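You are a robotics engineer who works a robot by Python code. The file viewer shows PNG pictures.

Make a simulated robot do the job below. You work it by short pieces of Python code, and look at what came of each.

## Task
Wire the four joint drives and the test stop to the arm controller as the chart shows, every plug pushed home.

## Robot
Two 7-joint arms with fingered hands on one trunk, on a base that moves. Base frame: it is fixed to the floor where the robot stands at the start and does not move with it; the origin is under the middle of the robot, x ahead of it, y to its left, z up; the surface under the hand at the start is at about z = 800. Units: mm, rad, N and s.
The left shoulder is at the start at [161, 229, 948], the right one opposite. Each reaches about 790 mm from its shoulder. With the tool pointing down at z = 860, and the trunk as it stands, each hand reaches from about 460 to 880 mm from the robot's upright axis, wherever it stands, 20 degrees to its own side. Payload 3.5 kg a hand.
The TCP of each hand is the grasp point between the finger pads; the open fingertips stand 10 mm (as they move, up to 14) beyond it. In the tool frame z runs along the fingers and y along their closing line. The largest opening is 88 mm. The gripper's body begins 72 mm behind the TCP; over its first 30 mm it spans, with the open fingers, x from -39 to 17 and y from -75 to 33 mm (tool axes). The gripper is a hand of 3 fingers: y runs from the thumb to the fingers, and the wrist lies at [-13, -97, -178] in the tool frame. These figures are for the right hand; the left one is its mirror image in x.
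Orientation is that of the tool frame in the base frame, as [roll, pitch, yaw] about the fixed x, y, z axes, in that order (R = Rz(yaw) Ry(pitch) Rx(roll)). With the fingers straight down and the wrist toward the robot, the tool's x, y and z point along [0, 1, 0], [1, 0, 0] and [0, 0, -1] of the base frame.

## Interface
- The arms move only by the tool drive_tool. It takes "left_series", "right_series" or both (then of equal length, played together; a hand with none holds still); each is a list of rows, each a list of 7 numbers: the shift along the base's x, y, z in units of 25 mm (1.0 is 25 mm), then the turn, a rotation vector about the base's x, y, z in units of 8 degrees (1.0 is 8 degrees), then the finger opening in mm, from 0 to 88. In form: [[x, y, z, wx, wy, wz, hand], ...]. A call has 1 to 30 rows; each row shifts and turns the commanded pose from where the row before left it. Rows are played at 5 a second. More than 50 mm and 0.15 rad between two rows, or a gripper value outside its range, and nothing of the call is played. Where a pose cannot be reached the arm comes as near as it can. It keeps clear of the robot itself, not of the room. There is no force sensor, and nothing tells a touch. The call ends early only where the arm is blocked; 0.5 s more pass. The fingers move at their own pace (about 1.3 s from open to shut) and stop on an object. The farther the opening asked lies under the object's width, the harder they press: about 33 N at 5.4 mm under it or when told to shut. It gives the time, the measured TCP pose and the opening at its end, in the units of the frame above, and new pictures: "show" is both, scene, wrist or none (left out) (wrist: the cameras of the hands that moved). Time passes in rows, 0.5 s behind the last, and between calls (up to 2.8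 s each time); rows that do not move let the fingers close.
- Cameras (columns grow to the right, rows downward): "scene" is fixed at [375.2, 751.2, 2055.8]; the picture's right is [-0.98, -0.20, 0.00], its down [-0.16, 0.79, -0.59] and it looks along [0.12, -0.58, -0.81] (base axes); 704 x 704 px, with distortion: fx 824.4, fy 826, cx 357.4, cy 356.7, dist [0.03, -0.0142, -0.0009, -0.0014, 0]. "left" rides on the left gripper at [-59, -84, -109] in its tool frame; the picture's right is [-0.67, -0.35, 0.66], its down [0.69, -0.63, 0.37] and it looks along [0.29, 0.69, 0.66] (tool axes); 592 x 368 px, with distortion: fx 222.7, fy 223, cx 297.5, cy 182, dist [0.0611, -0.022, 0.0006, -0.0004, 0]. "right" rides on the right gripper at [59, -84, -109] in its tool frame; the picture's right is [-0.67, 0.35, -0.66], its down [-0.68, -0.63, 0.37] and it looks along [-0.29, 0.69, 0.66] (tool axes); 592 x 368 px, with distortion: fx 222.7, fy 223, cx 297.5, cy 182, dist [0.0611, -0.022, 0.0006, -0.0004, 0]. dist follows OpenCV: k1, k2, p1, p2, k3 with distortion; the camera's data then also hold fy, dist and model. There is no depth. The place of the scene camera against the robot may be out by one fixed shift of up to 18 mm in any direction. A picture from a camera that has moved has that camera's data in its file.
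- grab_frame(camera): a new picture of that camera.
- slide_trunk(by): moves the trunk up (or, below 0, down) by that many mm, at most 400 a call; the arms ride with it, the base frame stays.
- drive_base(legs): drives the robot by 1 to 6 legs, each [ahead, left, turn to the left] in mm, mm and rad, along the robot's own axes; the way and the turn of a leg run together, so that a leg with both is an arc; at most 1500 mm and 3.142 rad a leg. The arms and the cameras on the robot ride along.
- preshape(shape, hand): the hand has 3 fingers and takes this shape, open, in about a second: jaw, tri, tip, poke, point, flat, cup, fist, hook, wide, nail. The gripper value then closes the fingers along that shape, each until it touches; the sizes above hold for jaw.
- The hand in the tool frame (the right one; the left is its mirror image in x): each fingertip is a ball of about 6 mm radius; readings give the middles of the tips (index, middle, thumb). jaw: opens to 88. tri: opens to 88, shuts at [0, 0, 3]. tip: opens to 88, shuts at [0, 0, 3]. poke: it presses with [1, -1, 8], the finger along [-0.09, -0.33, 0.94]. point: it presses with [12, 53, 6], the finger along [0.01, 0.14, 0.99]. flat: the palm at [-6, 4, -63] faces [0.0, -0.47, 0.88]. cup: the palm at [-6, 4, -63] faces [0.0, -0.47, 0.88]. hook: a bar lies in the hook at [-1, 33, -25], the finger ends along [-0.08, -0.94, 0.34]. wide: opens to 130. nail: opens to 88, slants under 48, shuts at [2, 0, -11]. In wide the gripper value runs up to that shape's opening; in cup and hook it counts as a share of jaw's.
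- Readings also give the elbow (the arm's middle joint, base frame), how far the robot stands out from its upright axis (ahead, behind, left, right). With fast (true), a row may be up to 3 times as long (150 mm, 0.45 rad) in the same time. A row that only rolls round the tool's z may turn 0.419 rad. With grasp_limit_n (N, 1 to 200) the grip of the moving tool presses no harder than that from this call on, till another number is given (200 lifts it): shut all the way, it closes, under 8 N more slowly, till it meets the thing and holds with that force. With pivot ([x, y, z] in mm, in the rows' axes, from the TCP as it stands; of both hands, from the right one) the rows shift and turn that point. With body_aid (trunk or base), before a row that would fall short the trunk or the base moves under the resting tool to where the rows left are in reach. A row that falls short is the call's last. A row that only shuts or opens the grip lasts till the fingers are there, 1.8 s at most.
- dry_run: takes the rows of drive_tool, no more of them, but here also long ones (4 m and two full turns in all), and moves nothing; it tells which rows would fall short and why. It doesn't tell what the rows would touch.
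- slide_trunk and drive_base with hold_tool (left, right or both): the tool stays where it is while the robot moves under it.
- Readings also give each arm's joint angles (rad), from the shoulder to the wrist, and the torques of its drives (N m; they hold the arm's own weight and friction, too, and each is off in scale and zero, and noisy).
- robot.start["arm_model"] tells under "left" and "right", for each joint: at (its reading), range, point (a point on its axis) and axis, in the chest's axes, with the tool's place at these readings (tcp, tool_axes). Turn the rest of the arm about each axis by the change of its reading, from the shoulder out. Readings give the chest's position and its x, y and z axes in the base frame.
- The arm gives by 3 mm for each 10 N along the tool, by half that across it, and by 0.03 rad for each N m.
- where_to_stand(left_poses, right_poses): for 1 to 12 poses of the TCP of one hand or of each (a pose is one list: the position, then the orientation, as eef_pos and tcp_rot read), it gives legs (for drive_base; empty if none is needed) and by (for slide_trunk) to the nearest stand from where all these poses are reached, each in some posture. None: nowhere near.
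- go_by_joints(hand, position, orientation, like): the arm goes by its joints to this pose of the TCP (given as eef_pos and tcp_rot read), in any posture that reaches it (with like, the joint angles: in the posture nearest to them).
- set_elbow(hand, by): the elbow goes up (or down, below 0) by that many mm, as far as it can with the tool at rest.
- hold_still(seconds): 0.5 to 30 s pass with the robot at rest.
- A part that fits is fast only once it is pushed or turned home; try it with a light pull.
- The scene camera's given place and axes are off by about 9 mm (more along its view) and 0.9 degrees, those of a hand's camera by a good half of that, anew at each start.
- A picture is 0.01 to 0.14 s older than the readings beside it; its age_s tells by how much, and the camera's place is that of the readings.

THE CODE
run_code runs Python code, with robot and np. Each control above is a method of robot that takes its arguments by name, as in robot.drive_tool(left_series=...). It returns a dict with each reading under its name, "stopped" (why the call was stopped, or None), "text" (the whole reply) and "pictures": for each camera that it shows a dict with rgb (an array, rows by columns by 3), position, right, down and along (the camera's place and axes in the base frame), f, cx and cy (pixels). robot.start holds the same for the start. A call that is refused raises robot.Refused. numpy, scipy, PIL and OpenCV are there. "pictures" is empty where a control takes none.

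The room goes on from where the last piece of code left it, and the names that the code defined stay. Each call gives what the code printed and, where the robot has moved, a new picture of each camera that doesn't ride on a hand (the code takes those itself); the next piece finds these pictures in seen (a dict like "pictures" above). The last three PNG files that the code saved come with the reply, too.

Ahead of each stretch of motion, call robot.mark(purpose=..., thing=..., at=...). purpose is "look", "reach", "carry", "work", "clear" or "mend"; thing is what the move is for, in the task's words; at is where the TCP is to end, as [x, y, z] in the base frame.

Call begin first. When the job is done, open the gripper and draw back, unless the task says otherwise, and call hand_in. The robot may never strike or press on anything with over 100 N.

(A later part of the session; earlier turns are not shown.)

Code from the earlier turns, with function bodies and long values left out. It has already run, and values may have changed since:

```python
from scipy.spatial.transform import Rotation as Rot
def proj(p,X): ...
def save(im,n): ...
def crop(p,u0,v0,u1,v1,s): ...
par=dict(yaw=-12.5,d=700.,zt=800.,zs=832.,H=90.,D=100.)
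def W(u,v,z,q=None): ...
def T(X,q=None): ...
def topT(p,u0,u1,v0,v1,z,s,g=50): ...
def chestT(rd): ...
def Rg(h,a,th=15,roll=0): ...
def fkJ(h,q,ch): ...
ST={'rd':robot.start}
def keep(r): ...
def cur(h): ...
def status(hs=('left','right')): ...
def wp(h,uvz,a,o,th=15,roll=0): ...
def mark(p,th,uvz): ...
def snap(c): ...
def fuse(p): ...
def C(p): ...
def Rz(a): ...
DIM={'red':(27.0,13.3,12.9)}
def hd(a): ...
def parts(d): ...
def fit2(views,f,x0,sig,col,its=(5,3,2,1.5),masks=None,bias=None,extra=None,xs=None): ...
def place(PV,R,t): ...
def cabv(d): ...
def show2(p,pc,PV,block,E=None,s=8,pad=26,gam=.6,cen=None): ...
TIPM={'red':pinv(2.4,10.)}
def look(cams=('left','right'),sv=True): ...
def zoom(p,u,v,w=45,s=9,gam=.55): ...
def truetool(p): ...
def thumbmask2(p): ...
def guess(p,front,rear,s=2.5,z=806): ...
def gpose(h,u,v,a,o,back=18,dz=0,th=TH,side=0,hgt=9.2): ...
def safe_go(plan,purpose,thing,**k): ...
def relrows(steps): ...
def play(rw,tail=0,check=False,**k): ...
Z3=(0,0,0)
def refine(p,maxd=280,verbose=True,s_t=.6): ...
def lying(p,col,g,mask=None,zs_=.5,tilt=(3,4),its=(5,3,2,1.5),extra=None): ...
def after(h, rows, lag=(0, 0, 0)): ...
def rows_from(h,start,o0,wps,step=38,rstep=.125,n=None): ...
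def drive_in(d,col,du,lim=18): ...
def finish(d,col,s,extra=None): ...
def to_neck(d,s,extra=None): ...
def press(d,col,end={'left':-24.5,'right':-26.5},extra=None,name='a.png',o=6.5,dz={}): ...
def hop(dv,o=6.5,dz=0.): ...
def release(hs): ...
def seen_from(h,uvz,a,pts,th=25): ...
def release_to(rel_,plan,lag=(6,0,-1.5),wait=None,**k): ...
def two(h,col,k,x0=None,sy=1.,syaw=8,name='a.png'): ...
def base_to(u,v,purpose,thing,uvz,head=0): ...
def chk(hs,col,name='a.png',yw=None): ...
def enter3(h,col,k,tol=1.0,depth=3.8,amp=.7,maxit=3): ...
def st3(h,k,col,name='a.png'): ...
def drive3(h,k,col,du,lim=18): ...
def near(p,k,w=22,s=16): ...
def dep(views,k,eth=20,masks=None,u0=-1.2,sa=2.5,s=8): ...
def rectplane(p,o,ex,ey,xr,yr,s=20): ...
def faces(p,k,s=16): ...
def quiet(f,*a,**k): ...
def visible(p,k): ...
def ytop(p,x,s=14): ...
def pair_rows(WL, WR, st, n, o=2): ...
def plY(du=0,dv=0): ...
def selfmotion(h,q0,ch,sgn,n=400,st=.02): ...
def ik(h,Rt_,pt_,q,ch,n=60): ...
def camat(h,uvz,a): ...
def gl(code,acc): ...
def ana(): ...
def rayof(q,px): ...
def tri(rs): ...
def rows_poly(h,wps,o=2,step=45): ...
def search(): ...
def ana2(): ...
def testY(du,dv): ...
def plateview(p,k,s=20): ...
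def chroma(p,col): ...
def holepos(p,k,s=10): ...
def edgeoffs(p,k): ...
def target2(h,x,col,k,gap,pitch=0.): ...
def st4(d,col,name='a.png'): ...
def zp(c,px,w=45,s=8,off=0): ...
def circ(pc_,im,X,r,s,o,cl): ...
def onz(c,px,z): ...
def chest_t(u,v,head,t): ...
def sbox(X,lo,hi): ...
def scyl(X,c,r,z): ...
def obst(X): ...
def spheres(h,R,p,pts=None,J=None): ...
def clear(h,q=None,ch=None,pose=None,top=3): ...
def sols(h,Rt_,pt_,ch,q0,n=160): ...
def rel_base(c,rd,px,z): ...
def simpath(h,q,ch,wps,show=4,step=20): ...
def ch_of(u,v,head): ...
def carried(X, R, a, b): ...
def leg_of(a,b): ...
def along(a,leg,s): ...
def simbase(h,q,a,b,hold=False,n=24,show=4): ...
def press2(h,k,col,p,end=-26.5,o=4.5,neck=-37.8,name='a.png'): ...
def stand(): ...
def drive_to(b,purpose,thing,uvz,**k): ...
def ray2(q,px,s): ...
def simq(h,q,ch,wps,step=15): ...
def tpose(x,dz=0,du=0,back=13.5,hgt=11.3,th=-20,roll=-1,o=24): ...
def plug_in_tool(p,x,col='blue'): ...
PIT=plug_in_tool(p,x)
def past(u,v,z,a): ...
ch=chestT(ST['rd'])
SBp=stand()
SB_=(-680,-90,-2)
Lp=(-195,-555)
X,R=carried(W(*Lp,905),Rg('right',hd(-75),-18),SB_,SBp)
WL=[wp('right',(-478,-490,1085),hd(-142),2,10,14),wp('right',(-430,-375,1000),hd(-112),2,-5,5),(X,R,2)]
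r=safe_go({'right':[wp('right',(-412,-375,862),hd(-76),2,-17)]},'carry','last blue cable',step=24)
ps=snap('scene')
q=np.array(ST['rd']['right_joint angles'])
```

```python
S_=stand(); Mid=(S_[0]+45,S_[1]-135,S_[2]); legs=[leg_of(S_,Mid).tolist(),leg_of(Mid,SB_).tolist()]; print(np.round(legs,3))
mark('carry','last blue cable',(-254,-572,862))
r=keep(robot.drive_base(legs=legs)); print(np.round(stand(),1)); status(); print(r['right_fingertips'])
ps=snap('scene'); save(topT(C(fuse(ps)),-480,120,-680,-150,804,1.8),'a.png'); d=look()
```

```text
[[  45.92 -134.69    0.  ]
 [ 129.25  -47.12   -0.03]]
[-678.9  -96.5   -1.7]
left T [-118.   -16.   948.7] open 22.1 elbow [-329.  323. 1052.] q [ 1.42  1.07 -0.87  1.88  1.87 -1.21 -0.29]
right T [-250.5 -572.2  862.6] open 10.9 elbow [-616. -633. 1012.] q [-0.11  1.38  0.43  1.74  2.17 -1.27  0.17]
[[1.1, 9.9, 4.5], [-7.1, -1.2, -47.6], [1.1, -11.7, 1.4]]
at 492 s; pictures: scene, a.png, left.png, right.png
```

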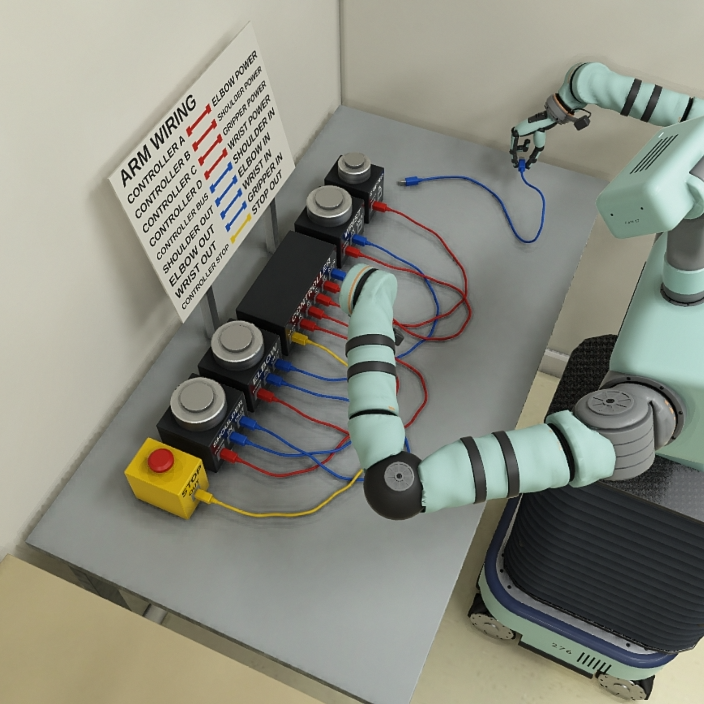

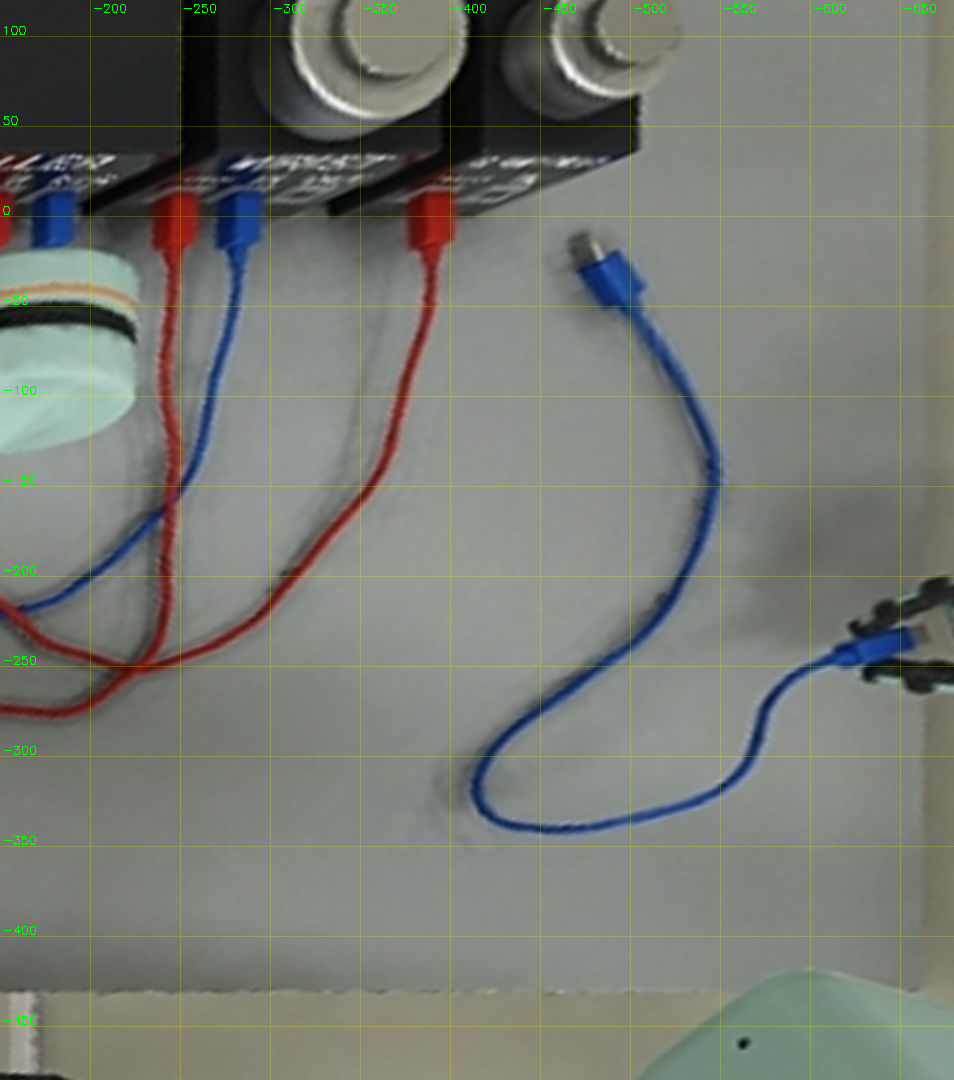

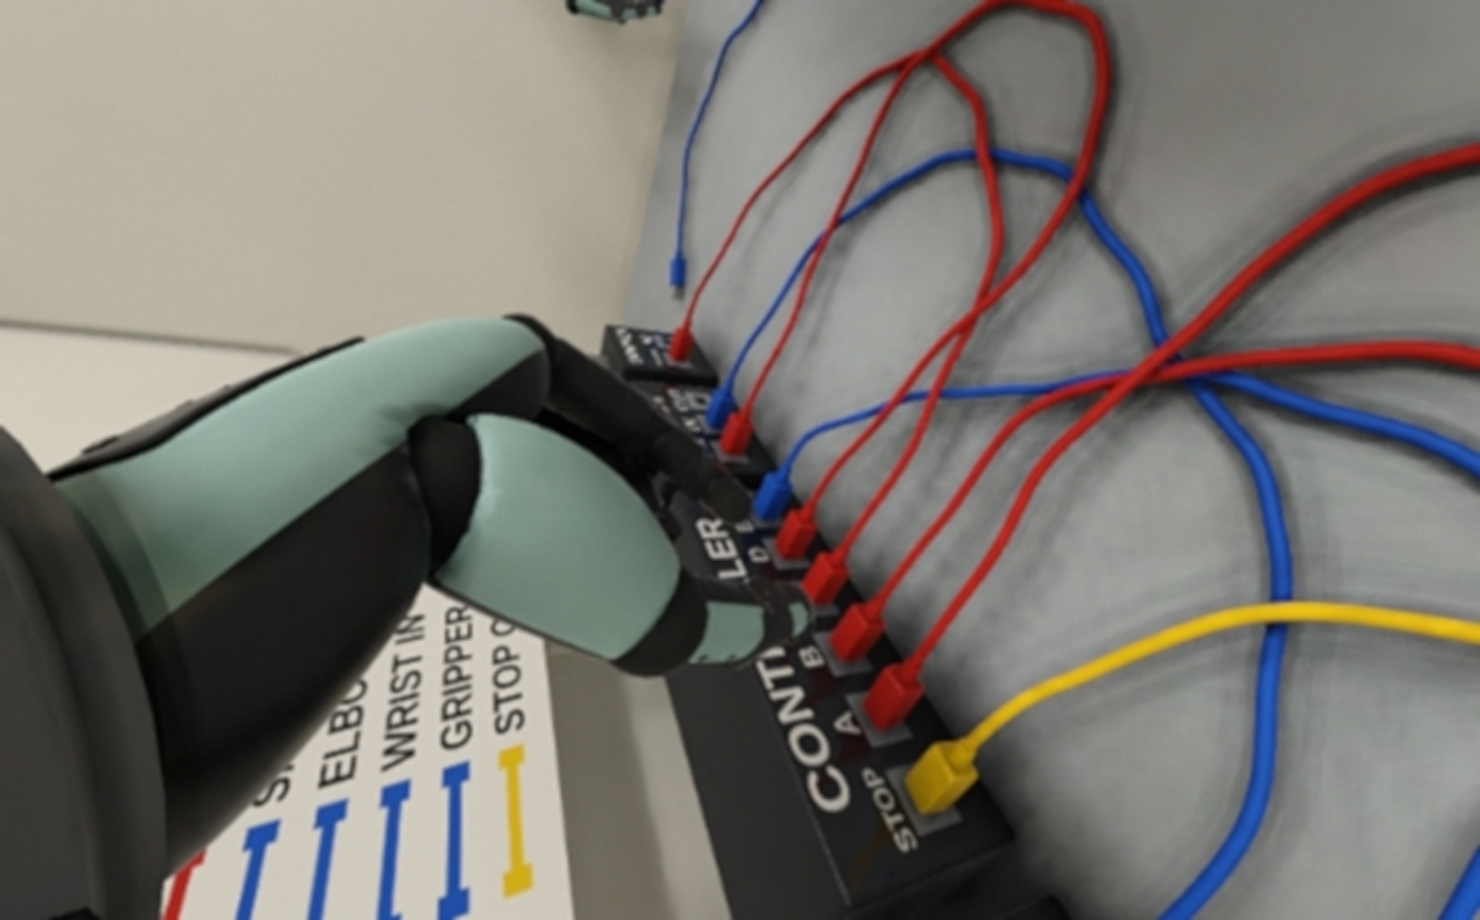

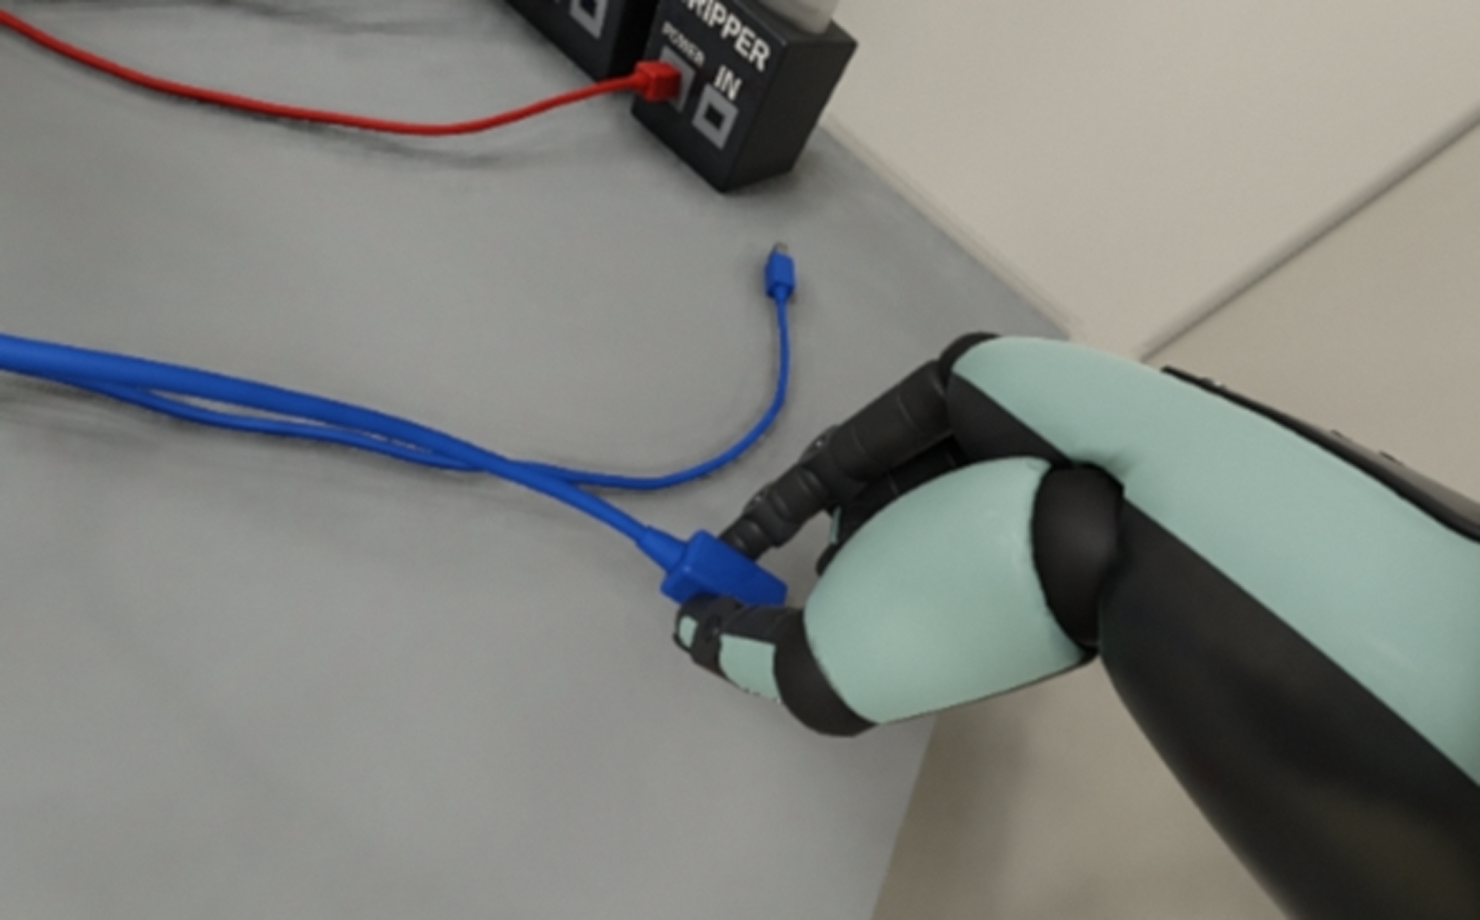

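```python
def heldfree(p,pit,col='blue',sig=(1.2,1.2,1.2,6,8,15)):
    R,t=truetool(p); dd=DIM[col]; c=np.array([-15.,0,0])
    def pose(x):
        Rl=Rot.from_euler('xzy',x[[3,4,5]],degrees=True).as_matrix(); Rp=pit[0]@Rl; tp=pit[1]+pit[0]@(c+x[:3])-Rp@c; return R@Rp,t+R@tp
    def f(x,i): Rp,tp=pose(x); return C(p),place(parts(dd),Rp,tp),place([cabv(dd),TIPM[col]],Rp,tp)
    x,E,e,sd=fit2([p],f,np.zeros(6),list(sig),col,its=(5,4,3,2,1.5),masks=[thumbmask2(p)]); Rp,tp=pose(x)
    print('in hand change',x.round(1),'sd',sd.round(1),'res',round(e,2),len(E[0]),'front',T(tp).round(1),'rpy',Rot.from_matrix(Rz(-par['yaw'])@Rp).as_euler('xyz',degrees=True).round(1))
    return (R.T@Rp,R.T@(tp-t)),show2(p,*f(x,0),E[0],s=8,pad=26)
pit,im=heldfree(d['right'],PIT); save(im,'a.png')
q=np.array(ST['rd']['right_joint angles']); ch=chestT(ST['rd'])
for Lp,hh in (((-270,-580),-62),((-250,-585),-65)):
    ql=simq('right',q,ch,[wp('right',(*Lp,811),hd(hh),2,-12)])
    ql=simq('right',ql,ch,[wp('right',(Lp[0]+5,Lp[1]+5,850),hd(-55),24,-5),wp('right',(-150,-530,870),hd(-10),24,15),wp('right',(-43,-496,850),hd(36),24,25),wp('right',(-41,-494,812),hd(36),24,25)])
    ql=simq('right',ql,ch,[wp('right',(-60,-480,860),hd(25),24,25),wp('right',(-65,-370,880),hd(8),24,25),wp('right',(-45,-289,840),hd(0),24,25),wp('right',(-26,-289,840),hd(0),24,25)])
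    ql=simq('right',ql,ch,[wp('right',(-55,-295,880),hd(0),24,25),wp('right',(-160,-460,885),hd(-30),24,25),wp('right',(*Lp,850),hd(hh),24,25),wp('right',(*Lp,812),hd(hh),24,25)])
    ql=simq('right',ql,ch,[wp('right',(-200,-540,850),hd(-45),24,25),wp('right',(-45,-392,840),hd(0),24,25),wp('right',(-26,-392,840),hd(0),24,25)])
```

```text
in hand change [-0.6 -0.7  0.7 -7.1 -3.   1.5] sd [0.2 0.5 0.8 4.6 1.9 3. ] res 0.22 74 front [-249.9 -586.7  860.3] rpy [ -4.9  -6.3 -82.1]
q min [-0.1   1.27  0.33  1.65  2.18 -1.4  -0.17] max [-0.03  1.36  0.41  1.72  2.2  -1.29  0.11] end [-0.03  1.27  0.33  1.65  2.2  -1.4  -0.17] el z 974.0 [-616. -625.  974.] (11.1, 'rwall', 'wrist')
q min [-0.05  0.79 -0.33 -0.1   1.3  -2.33 -2.11] max [ 1.63  1.33  0.39  1.72  2.41 -1.41 -0.17] end [ 1.54  0.8   0.39 -0.1   1.3  -2.14 -2.11] el z 970.0 [-322. -480. 1070.] (15.3, 'rwall', 'wrist')
q min [ 1.57  0.52  0.18 -1.04  1.19 -2.16 -2.28] max [ 2.15  0.84  0.41 -0.11  1.32 -1.01 -1.96] end [ 2.07  0.52  0.22 -0.9   1.27 -1.05 -2.18] el z 1077.0 [-305. -357. 1194.] (18.7, 'wbox', 'ttip')
q min [ 2.12  0.54 -0.32 -1.77  1.26 -1.04 -3.34] max [ 2.61  1.43  0.21 -0.96  1.98 -0.41 -2.18] end [ 2.36  1.43 -0.09 -1.74  1.98 -0.46 -3.34] el z 1211.0 [-478. -554. 1250.] (24.4, 'table', 'i1')
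q min [ 1.95  0.72 -0.08 -1.72  1.19 -1.25 -3.25] max [ 2.41  1.42  0.25 -0.75  1.85 -0.41 -2.13] end [ 1.95  0.72  0.25 -0.75  1.2  -1.25 -2.13] el z 1174.0 [-312. -420. 1174.] (18.7, 'gbox', 'ttip')
q min [-0.08  1.29  0.26  1.6   2.17 -1.36 -0.14] max [ 0.04  1.36  0.39  1.71  2.17 -1.29  0.11] end [ 0.04  1.29  0.26  1.6   2.17 -1.36 -0.14] el z 975.0 [-601. -625.  975.] (9.2, 'rwall', 'wrist')
q min [ 0.05  0.74 -0.28  0.23  1.43 -2.5  -1.84] max [ 1.45  1.35  0.53  1.64  2.41 -1.38 -0.15] end [ 1.38  0.74  0.53  0.23  1.43 -2.42 -1.84] el z 969.0 [-327. -481. 1019.] (11.7, 'rwall', 'wrist')
q min [ 1.11 -0.    0.52  0.34  1.24 -2.98 -1.66] max [ 1.36  0.7   0.71  1.43  2.15 -2.31 -0.54] end [ 1.16  0.04  0.6   1.29  1.24 -2.31 -0.91] el z 877.0 [-340. -307.  891.] (18.7, 'wbox', 'ttip')
q min [ 0.69 -0.02  0.6   1.35  1.18 -2.85 -0.82] max [ 1.18  0.32  1.09  2.15  1.88 -2.41  0.04] end [ 0.7   0.09  1.08  2.12  1.18 -2.42 -0.47] el z 794.0 [-452. -366.  794.] (-19.3, 'table', 'elbow')
q min [ 0.72  0.07  0.82  1.14  1.25 -2.84 -1.02] max [ 1.22  0.2   1.08  2.11  1.7  -2.46 -0.22] end [ 1.22  0.2   0.82  1.14  1.29 -2.46 -1.02] el z 798.0 [-326. -354.  913.] (-19.4, 'table', 'elbow')
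at 492 s; pictures: a.png
```

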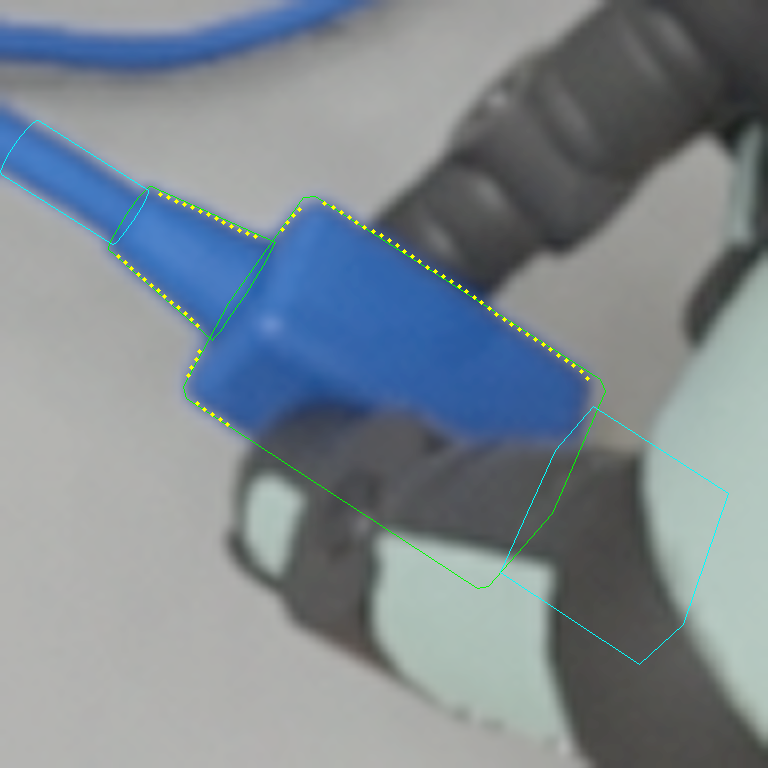

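```python
S_=stand(); Lp=(-228,-592)
ql0=simq('right',q,ch,[wp('right',(*Lp,811),hd(-63),2,-4)])
ql0=simq('right',ql0,ch,[wp('right',(Lp[0],Lp[1]+5,850),hd(-58),24,5),wp('right',(-215,-570,870),hd(-35),24,20)])
for SC in ((-679,-160,9),(-679,-170,7),(-677,-150,13)):
    print(SC); ql,t_=quiet(simbase,'right',ql0,S_,SC); print(t_.splitlines()[-2:]); c2=ch_of(*SC)
    ql=simq('right',ql,c2,[wp('right',(-47,-497,850),hd(32),24,25),wp('right',(-41,-494,812),hd(33),24,25)]); pts=fkJ('right',ql,c2)[2]; print('   d',np.linalg.norm(pts[5]-pts[1]).round(0))
    ql=simq('right',ql,c2,[wp('right',(-60,-480,860),hd(25),24,25),wp('right',(-65,-370,880),hd(8),24,25),wp('right',(-45,-289,840),hd(0),24,25),wp('right',(-26,-289,840),hd(0),24,25)])
    ql=simq('right',ql,c2,[wp('right',(-55,-295,880),hd(0),24,25),wp('right',(-130,-470,885),hd(-25),24,25),wp('right',(*Lp,850),hd(-58),24,25),wp('right',(*Lp,812),hd(-58),24,25)])
    ql=simq('right',ql,c2,[wp('right',(-190,-550,850),hd(-40),24,25),wp('right',(-45,-392,840),hd(0),24,25),wp('right',(-26,-392,840),hd(0),24,25)])
    qL=np.array(ST['rd']['left_joint angles']); qL=simq('left',qL,c2,[wp('left',(-52,-150,870),hd(8),24,25)]); qL=simq('left',qL,c2,[wp('left',(-56,-235,872),hd(12),24,25)])
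```

```text
q min [-0.08  1.29  0.21  1.61  2.04 -1.31 -0.18] max [ 0.11  1.37  0.39  1.72  2.15 -1.28  0.12] end [ 0.11  1.29  0.21  1.61  2.04 -1.31 -0.18] el z 975.0 [-588. -625.  975.] (20.9, 'rwall', 'wrist')
q min [ 0.04  1.28  0.24  1.65  1.98 -1.38 -0.6 ] max [ 0.11  1.35  0.36  1.79  2.03 -1.3  -0.18] end [ 0.11  1.28  0.36  1.79  2.01 -1.38 -0.6 ] el z 975.0 [-590. -625.  975.] (26.6, 'rwall', 'wrist')
(-679, -160, 9)
["  base [-679. -160.    9.] tcp [-135. -539.  870.]  el [-494. -663.  975.] d 412.0 [(17.2, 'rwall', 'elbow'), (61.2, 'table', 'ttip')]", "   worst [(17.2, 'rwall', 'elbow')]"]
q min [ 0.15  1.   -0.19  0.79  2.05 -2.24 -1.5 ] max [ 0.99  1.28  0.32  1.76  2.54 -1.4  -0.65] end [ 0.99  1.   -0.18  0.79  2.45 -2.21 -1.5 ] el z 966.0 [-323. -554.  966.] (19.4, 'rwall', 'elbow')
   d 564.0
q min [ 0.77  0.84 -0.31  0.92  1.73 -2.17 -1.42] max [ 0.93  1.12 -0.09  1.67  2.49 -1.46 -0.63] end [ 0.92  0.84 -0.31  1.54  1.73 -1.46 -0.67] el z 918.0 [-326. -525.  921.] (18.7, 'wbox', 'ttip')
q min [-0.32  0.88 -0.3   1.59  1.33 -1.51 -0.62] max [ 0.92  1.25  0.73  2.22  1.8  -1.33  0.01] end [-0.29  0.9   0.62  2.2   1.33 -1.33 -0.05] el z 905.0 [-618. -637.  905.] (15.5, 'rwall', 'elbow')
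q min [-0.28  0.93 -0.16  1.45  1.38 -1.52 -0.89] max [ 0.79  1.16  0.63  2.19  1.93 -1.31 -0.09] end [ 0.79  0.98 -0.16  1.45  1.93 -1.52 -0.89] el z 911.0 [-355. -569.  932.] (18.7, 'gbox', 'ttip')
q min [ 1.43  0.42 -1.03  1.24  1.59 -1.21 -0.37] max [ 1.55  1.03 -0.89  1.85  1.84 -1.09 -0.25] end [ 1.55  0.42 -1.03  1.24  1.59 -1.09 -0.37] el z 1010.0 [-323.  146. 1010.] (42.4, 'row', 'itip')
q min [ 1.57  0.19 -1.08  1.05  1.46 -1.08 -0.33] max [ 1.66  0.39 -1.04  1.21  1.56 -1.06 -0.19] end [ 1.66  0.19 -1.08  1.05  1.46 -1.06 -0.19] el z 1012.0 [-317.   71. 1022.] (42.9, 'row', 'itip')
(-679, -170, 7)
["  base [-679. -170.    7.] tcp [-149. -568.  870.]  el [-511. -679.  975.] d 412.0 [(1.0, 'rwall', 'elbow'), (61.2, 'table', 'ttip')]", "   worst [(1.0, 'rwall', 'elbow')]"]
q min [ 0.16  0.95 -0.23  0.78  2.04 -2.22 -1.5 ] max [ 1.04  1.28  0.31  1.76  2.51 -1.4  -0.64] end [ 1.04  0.95 -0.22  0.78  2.42 -2.19 -1.5 ] el z 964.0 [-324. -560.  966.] (3.3, 'rwall', 'elbow')
   d 565.0
q min [ 0.84  0.79 -0.36  0.92  1.7  -2.15 -1.41] max [ 0.99  1.07 -0.15  1.64  2.46 -1.46 -0.62] end [ 0.98  0.79 -0.36  1.5   1.71 -1.46 -0.67] el z 917.0 [-325. -527.  921.] (18.7, 'wbox', 'ttip')
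q min [-0.26  0.82 -0.35  1.56  1.29 -1.52 -0.61] max [ 0.98  1.25  0.64  2.24  1.77 -1.33  0.08] end [-0.24  0.96  0.53  2.21  1.29 -1.33  0.02] el z 910.0 [-615. -655.  910.] (0.9, 'rwall', 'elbow')
q min [-0.23  0.94 -0.23  1.43  1.34 -1.51 -0.87] max [ 0.86  1.18  0.54  2.21  1.91 -1.29 -0.02] end [ 0.86  0.94 -0.23  1.43  1.91 -1.51 -0.87] el z 917.0 [-354. -574.  932.] (6.7, 'rwall', 'elbow')
q min [ 1.43  0.5  -1.02  1.31  1.58 -1.21 -0.34] max [ 1.52  1.03 -0.89  1.85  1.84 -1.1  -0.25] end [ 1.52  0.5  -1.02  1.31  1.58 -1.1  -0.34] el z 1008.0 [-319.  151. 1008.] (42.4, 'row', 'itip')
q min [ 1.54  0.28 -1.08  1.15  1.44 -1.09 -0.3 ] max [ 1.63  0.47 -1.03  1.3   1.55 -1.08 -0.14] end [ 1.63  0.28 -1.08  1.15  1.44 -1.08 -0.14] el z 1010.0 [-308.   77. 1019.] (42.9, 'row', 'itip')
(-677, -150, 13)
["  base [-677. -150.   13.] tcp [-108. -490.  870.]  el [-457. -639.  975.] d 412.0 [(41.3, 'rwall', 'elbow'), (61.2, 'table', 'ttip')]", "   worst [(41.1, 'rwall', 'elbow')]"]
q min [ 0.14  1.09 -0.09  0.85  2.05 -2.24 -1.5 ] max [ 0.84  1.28  0.34  1.75  2.6  -1.41 -0.66] end [ 0.84  1.09 -0.09  0.85  2.51 -2.22 -1.5 ] el z 964.0 [-323. -552.  964.] (24.4, 'table', 'i1')
   d 559.0
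q min [ 0.6   0.95 -0.22  0.97  1.77 -2.17 -1.43] max [ 0.79  1.2   0.04  1.73  2.55 -1.43 -0.63] end [ 0.79  0.95 -0.22  1.61  1.77 -1.44 -0.67] el z 922.0 [-325. -528.  923.] (18.7, 'wbox', 'ttip')
q min [-0.42  0.8  -0.21  1.67  1.39 -1.48 -0.62] max [ 0.79  1.25  0.87  2.22  1.84 -1.35 -0.08] end [-0.38  0.8   0.76  2.19  1.39 -1.35 -0.15] el z 899.0 [-619. -611.  899.] (24.4, 'table', 'i1')
q min [-0.38  0.84 -0.04  1.5   1.44 -1.52 -0.9 ] max [ 0.64  1.14  0.77  2.19  1.98 -1.34 -0.18] end [ 0.64  1.06 -0.04  1.5   1.97 -1.52 -0.9 ] el z 905.0 [-356. -566.  933.] (18.7, 'gbox', 'ttip')
q min [ 1.43  0.28 -1.04  1.1   1.61 -1.21 -0.44] max [ 1.61  1.03 -0.89  1.86  1.84 -1.08 -0.24] end [ 1.61  0.28 -1.04  1.1   1.61 -1.08 -0.44] el z 1013.0 [-335.  135. 1013.] (42.4, 'row', 'itip')
q min [ 1.62  0.04 -1.08  0.87  1.51 -1.07 -0.41] max [ 1.72  0.24 -1.05  1.07  1.59 -1.02 -0.3 ] end [ 1.72  0.04 -1.08  0.87  1.51 -1.02 -0.3 ] el z 1016.0 [-335.   56. 1029.] (42.9, 'row', 'itip')
at 492 s; pictures: none, as the robot has not moved
```

```python
Lp=(-228,-592)
r=safe_go({'right':[wp('right',(-240,-588,832),hd(-67),2,-12),wp('right',(*Lp,813),hd(-62),2,-8)]},'carry','last blue cable',step=12)
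d=look(('right',)); pit,im=heldfree(d['right'],PIT,sig=(1.2,1.2,1.2,6,8,15)); save(im,'b.png')
ps=snap('scene'); save(topT(C(fuse(ps)),-480,120,-680,-150,804,1.8),'a.png'); R,t=truetool(d['right']); print(T(t+np.array(r['right_fingertips'])@R.T).round(1))
```

```text
right T [-228.4 -591.8  813. ] open 10.6 elbow [-582. -626.  979.] q [ 0.14  1.3   0.2   1.56  2.14 -1.38 -0.19]
  err right [-0.4  0.2  0. ] [0.2 0.2 0. ]
in hand change [-0.7 -0.5 -0.  -1.4  6.1 16.4] sd [0.2 0.5 0.9 2.9 2.  3.4] res 0.14 69 front [-221.1 -604.7  809.3] rpy [  0.6  -0.4 -57. ]
[[-221.  -585.8  810.4]
 [-223.6 -606.   860.7]
 [-240.  -597.4  811.3]]
at 496 s; pictures: scene, right.png, b.png, a.png
```

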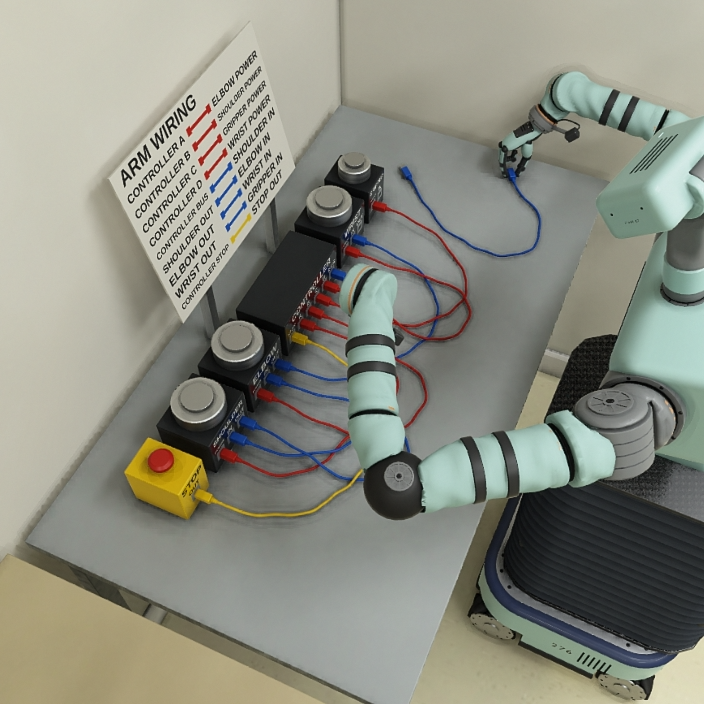

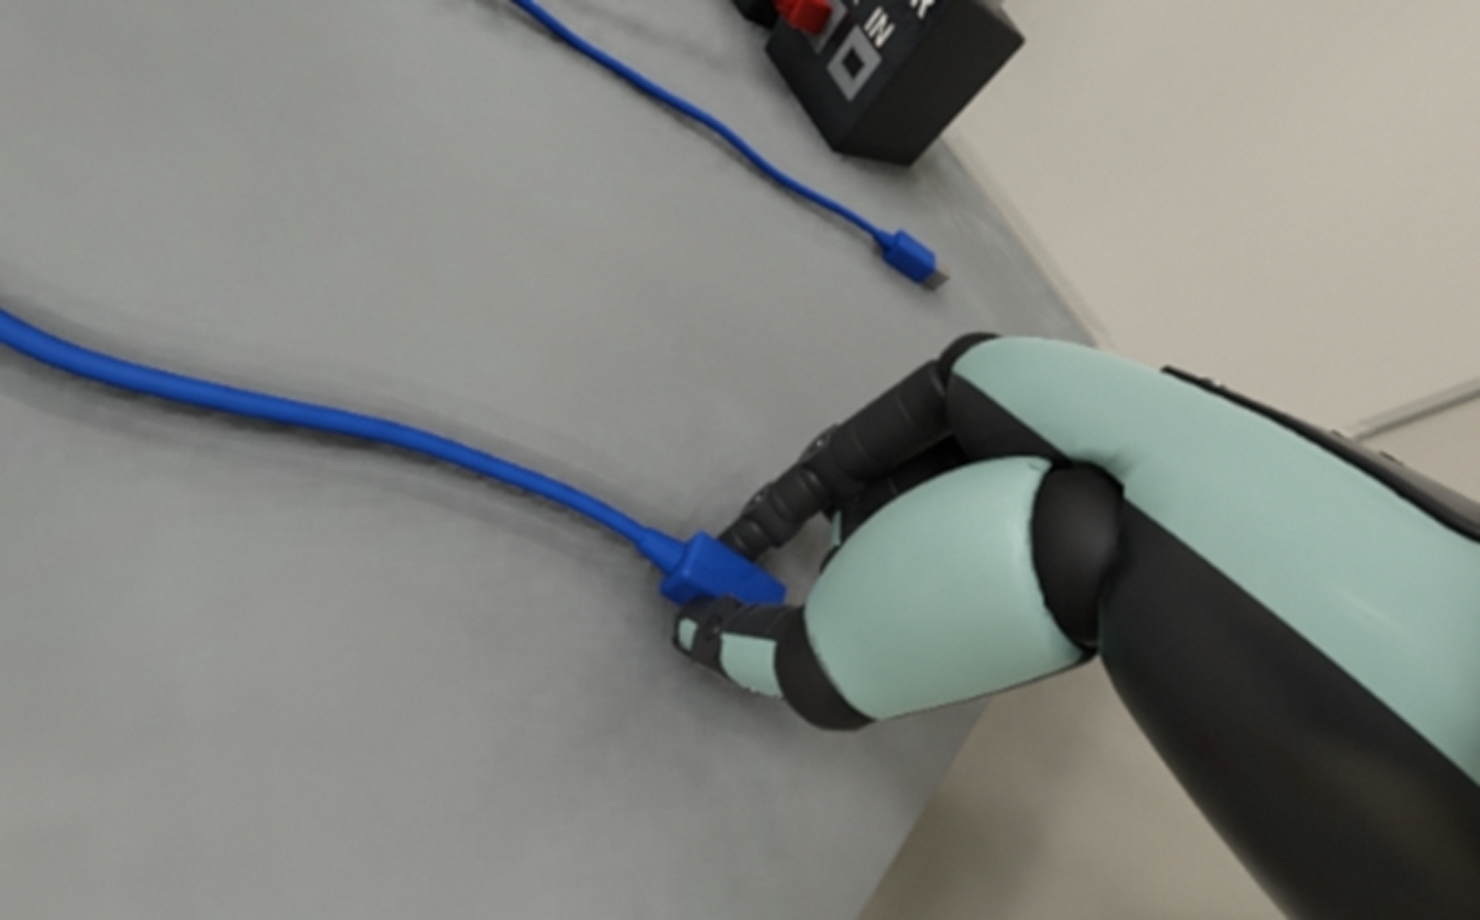

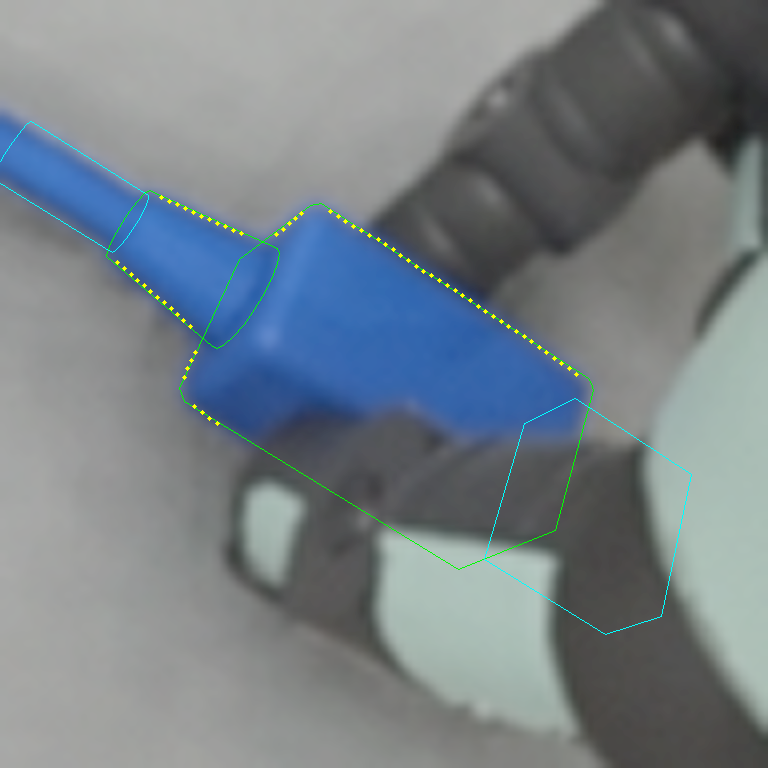

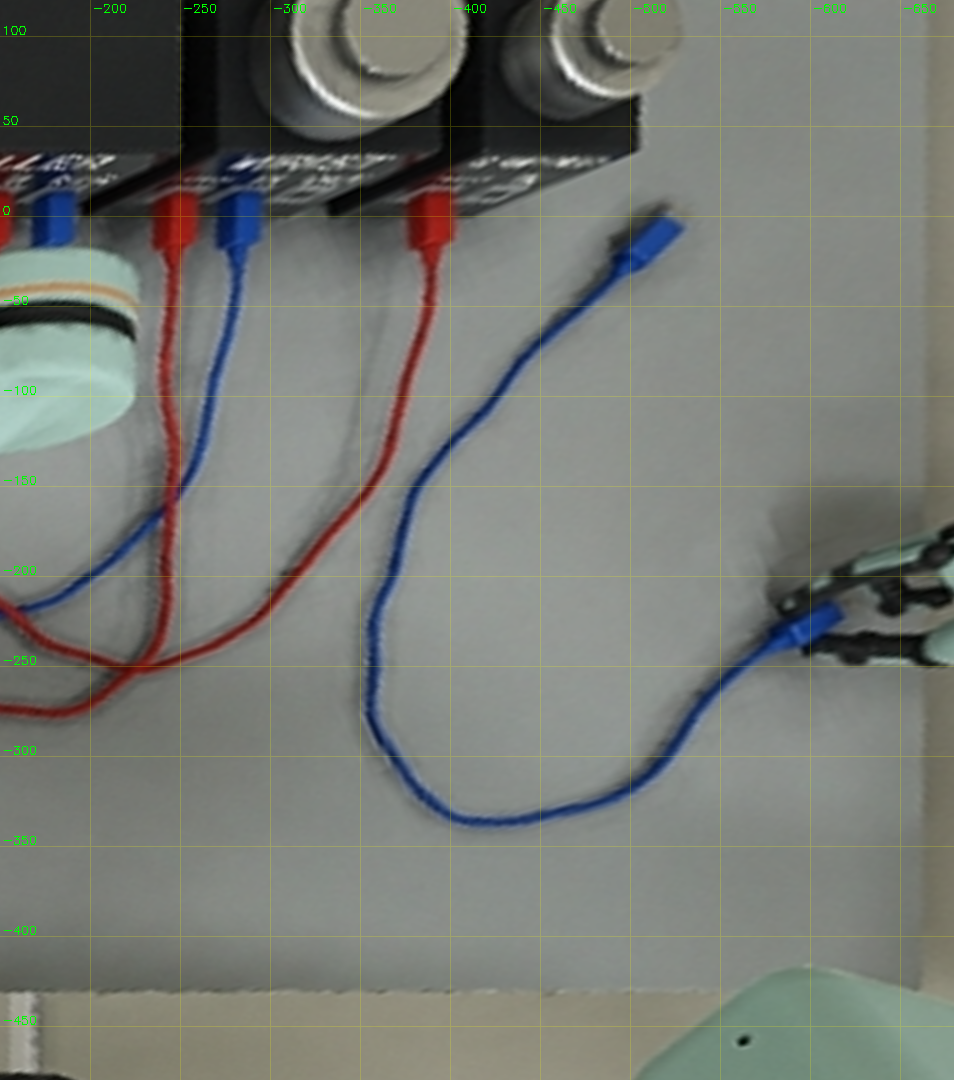

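```python
p=d['right']; refine(p,maxd=400); g=guess(p,(928,268),(893,245),z=807); print(g); x,im=lying(p,'blue',g,tilt=(1,1)); xt=x.copy()
dl=fuse(snap('left')); uv=proj(C(dl),W(x[0],x[1],806)); us=proj(C(fuse(ps)),W(x[0],x[1],806))
save(np.hstack([im,zoom(p,367,104,24,16)]),'a.png'); save(np.hstack([zoom(dl,*uv,20,18),zoom(ps,*us,20,18)]),'b.png')
```

```text
right refined [-0.06 -0.27 -0.38] [-0.04  0.07 -0.03] n 80 / 80 ['GI', 'GP'] res 0.12 [60, 60, 60, 60, 60]
(np.float64(2.503231151523096), np.float64(-505.5383394457337), np.float64(-36.96926089290377))
blue lying [   0.89 -505.25  -41.61    0.06    0.29    0.11] sd [1.31 0.77 2.79 0.47 0.91 0.95] res 0.13 32 max u 13.8
at 496 s; pictures: a.png, b.png
```

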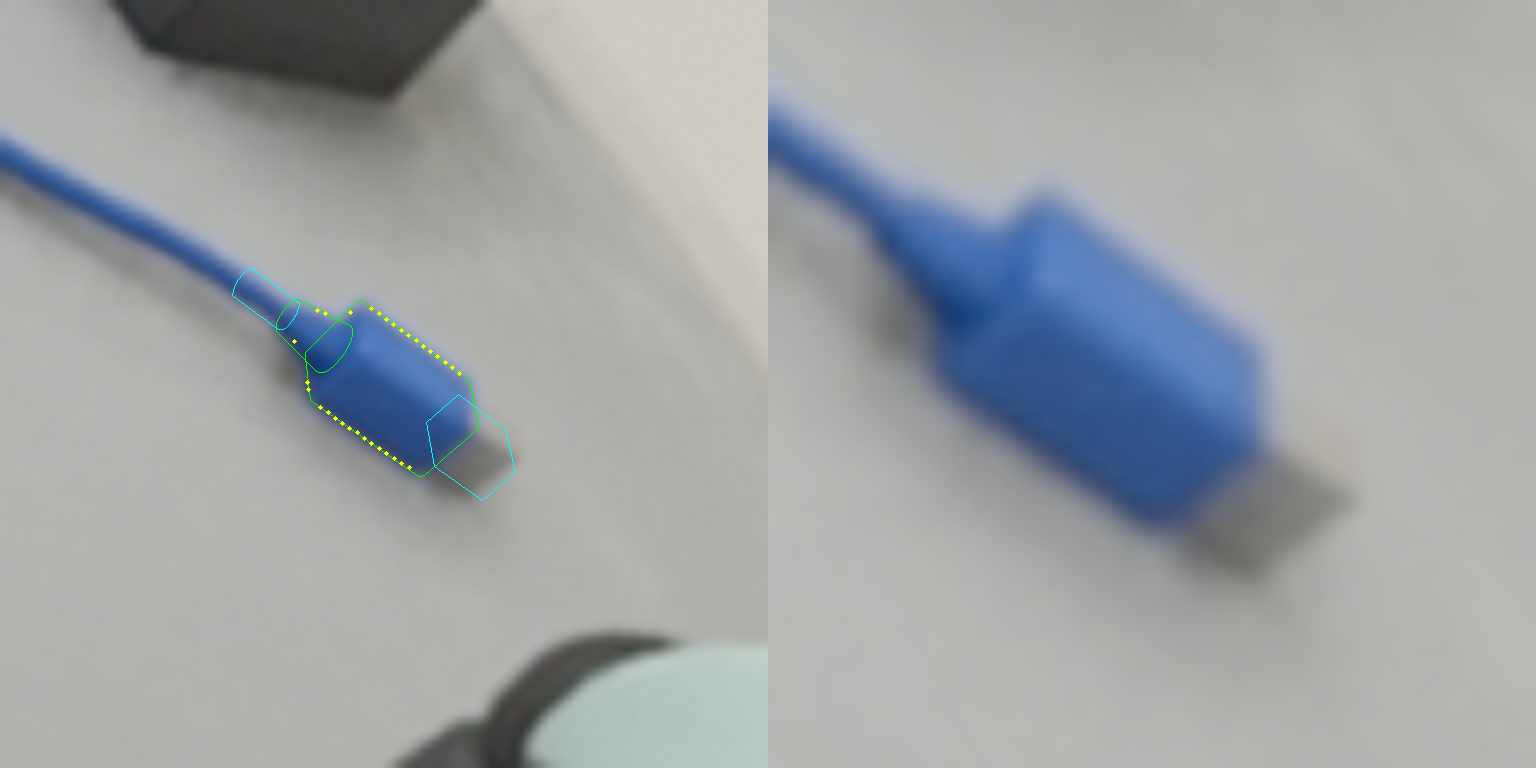

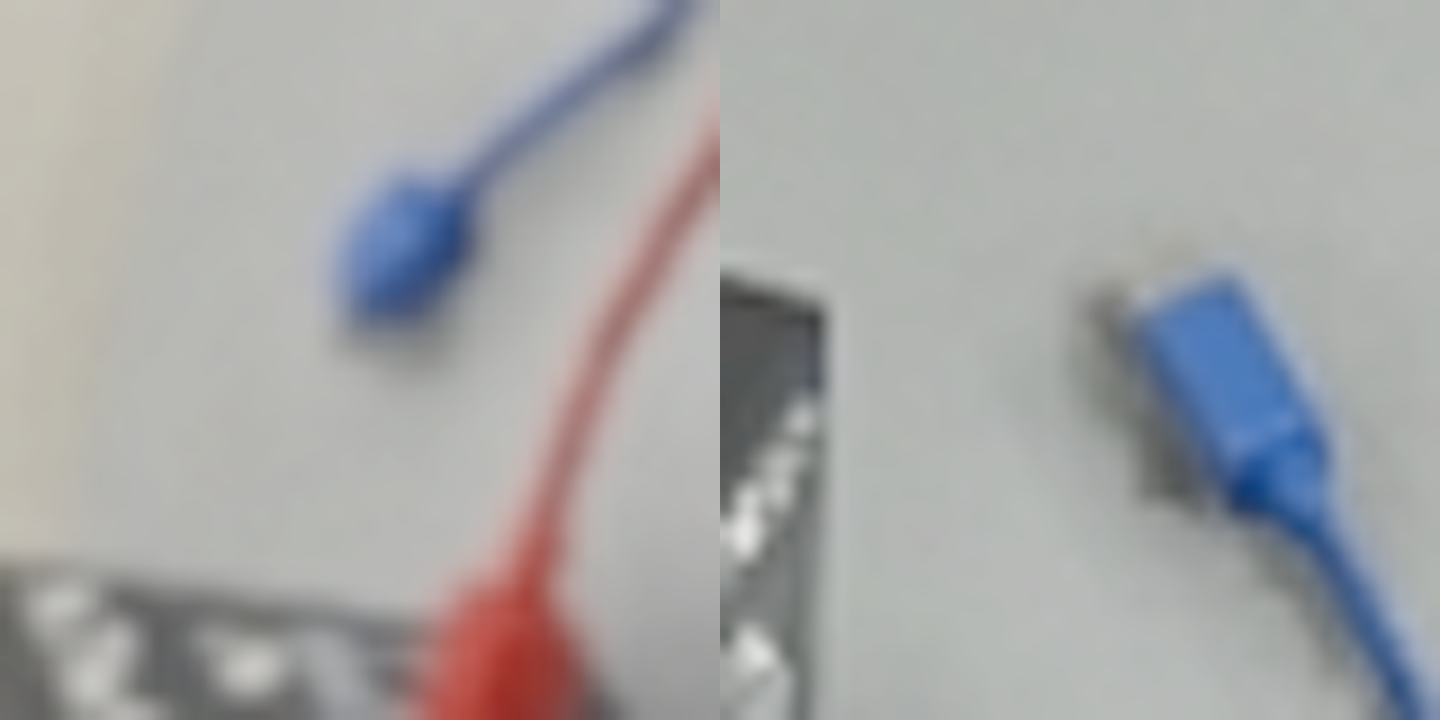

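```python
q=np.array(ST['rd']['right_joint angles']); ch=chestT(ST['rd'])
hov=gpose('right',xt[0],xt[1],xt[2],24,dz=38,hgt=11.5,back=24,side=6)
for s_,dz in ((0,0),(22,9),(22,20)): w=gpose('right',xt[0],xt[1],xt[2],24,dz=dz,hgt=11.5,back=15,side=s_); print(clear('right',pose=(w[1],w[0])))
a=relrows([((0,0,-2.2),Z3,2,1),(Z3,Z3,24,1),((0,0,10),Z3,24,1)])
WT=[wp('right',(-215,-583,850),hd(-60),24,0),wp('right',(-110,-525,865),hd(-50),24,18),hov]
simq('right',q,ch,WT)
rw={'right':np.r_[a,rows_from('right',after('right',a),24,WT)]}
LH=[wp('left',(-75,-110,905),hd(5),24,25),wp('left',(-52,-150,872),hd(8),24,25)]
simq('left',np.array(ST['rd']['left_joint angles']),ch,LH)
rw['left']=np.r_[relrows([(Z3,Z3,24,3)]),rows_from('left',cur('left'),24,LH,n=len(rw['right'])-3)]
mark('reach','last blue cable: its far plug',T(hov[0])); play(rw,check=True); status()
p=fuse(snap('right')); refine(p); save(crop(p,0,0,592,368,2.5),'a.png'); x,im=lying(p,'blue',xt,tilt=(1,1),mask=thumbmask2(p)); uv=proj(C(p),W(x[0],x[1],806)); save(np.hstack([im,zoom(p,*uv,32,12)]),'b.png')
```

```text
[(23.9, 'table', 'i1'), (34.3, 'gbox', 'i2'), (59.7, 'gcyl', 'i2')]
[(15.9, 'gbox', 'i2'), (32.9, 'table', 'i1'), (37.8, 'gcyl', 'i2')]
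[(15.9, 'gbox', 'i2'), (37.8, 'gcyl', 'i2'), (43.9, 'table', 'i1')]
q min [ 0.13  0.97 -0.3   1.3   1.51 -1.36 -0.45] max [ 0.96  1.36  0.22  1.68  2.12 -1.29 -0.14] end [ 0.96  0.97 -0.3   1.3   1.51 -1.29 -0.45] el z 953.0 [-404. -544.  953.] (18.4, 'rwall', 'wrist')
q min [ 1.44  0.56 -1.05  1.4   1.46 -1.21 -0.26] max [ 1.52  1.03 -0.89  1.85  1.83 -1.11 -0.1 ] end [ 1.52  0.56 -1.05  1.4   1.46 -1.11 -0.1 ] el z 1012.0 [-275.  183. 1012.] (42.4, 'row', 'itip')
left T [ -52.1 -149.   871.6] open 22.1 elbow [-275.  185. 1014.] q [ 1.52  0.58 -1.04  1.44  1.45 -1.12 -0.07]
right T [ -13.1 -484.7  849.8] open 26.2 elbow [-405. -550.  955.] q [ 0.94  0.99 -0.3   1.34  1.51 -1.29 -0.43]
right refined [ 0.12 -0.55 -0.73] [-0.06  0.07 -0.05] n 99 / 99 ['GI', 'GP'] res 0.14 [74, 74, 74, 74, 74]
blue lying [   0.89 -505.25  -41.61    0.      0.      0.  ] sd [ 6.   6.  10.   0.5  1.   1. ] res nan 0 max u 13.8
at 500 s; pictures: scene, a.png, b.png
```

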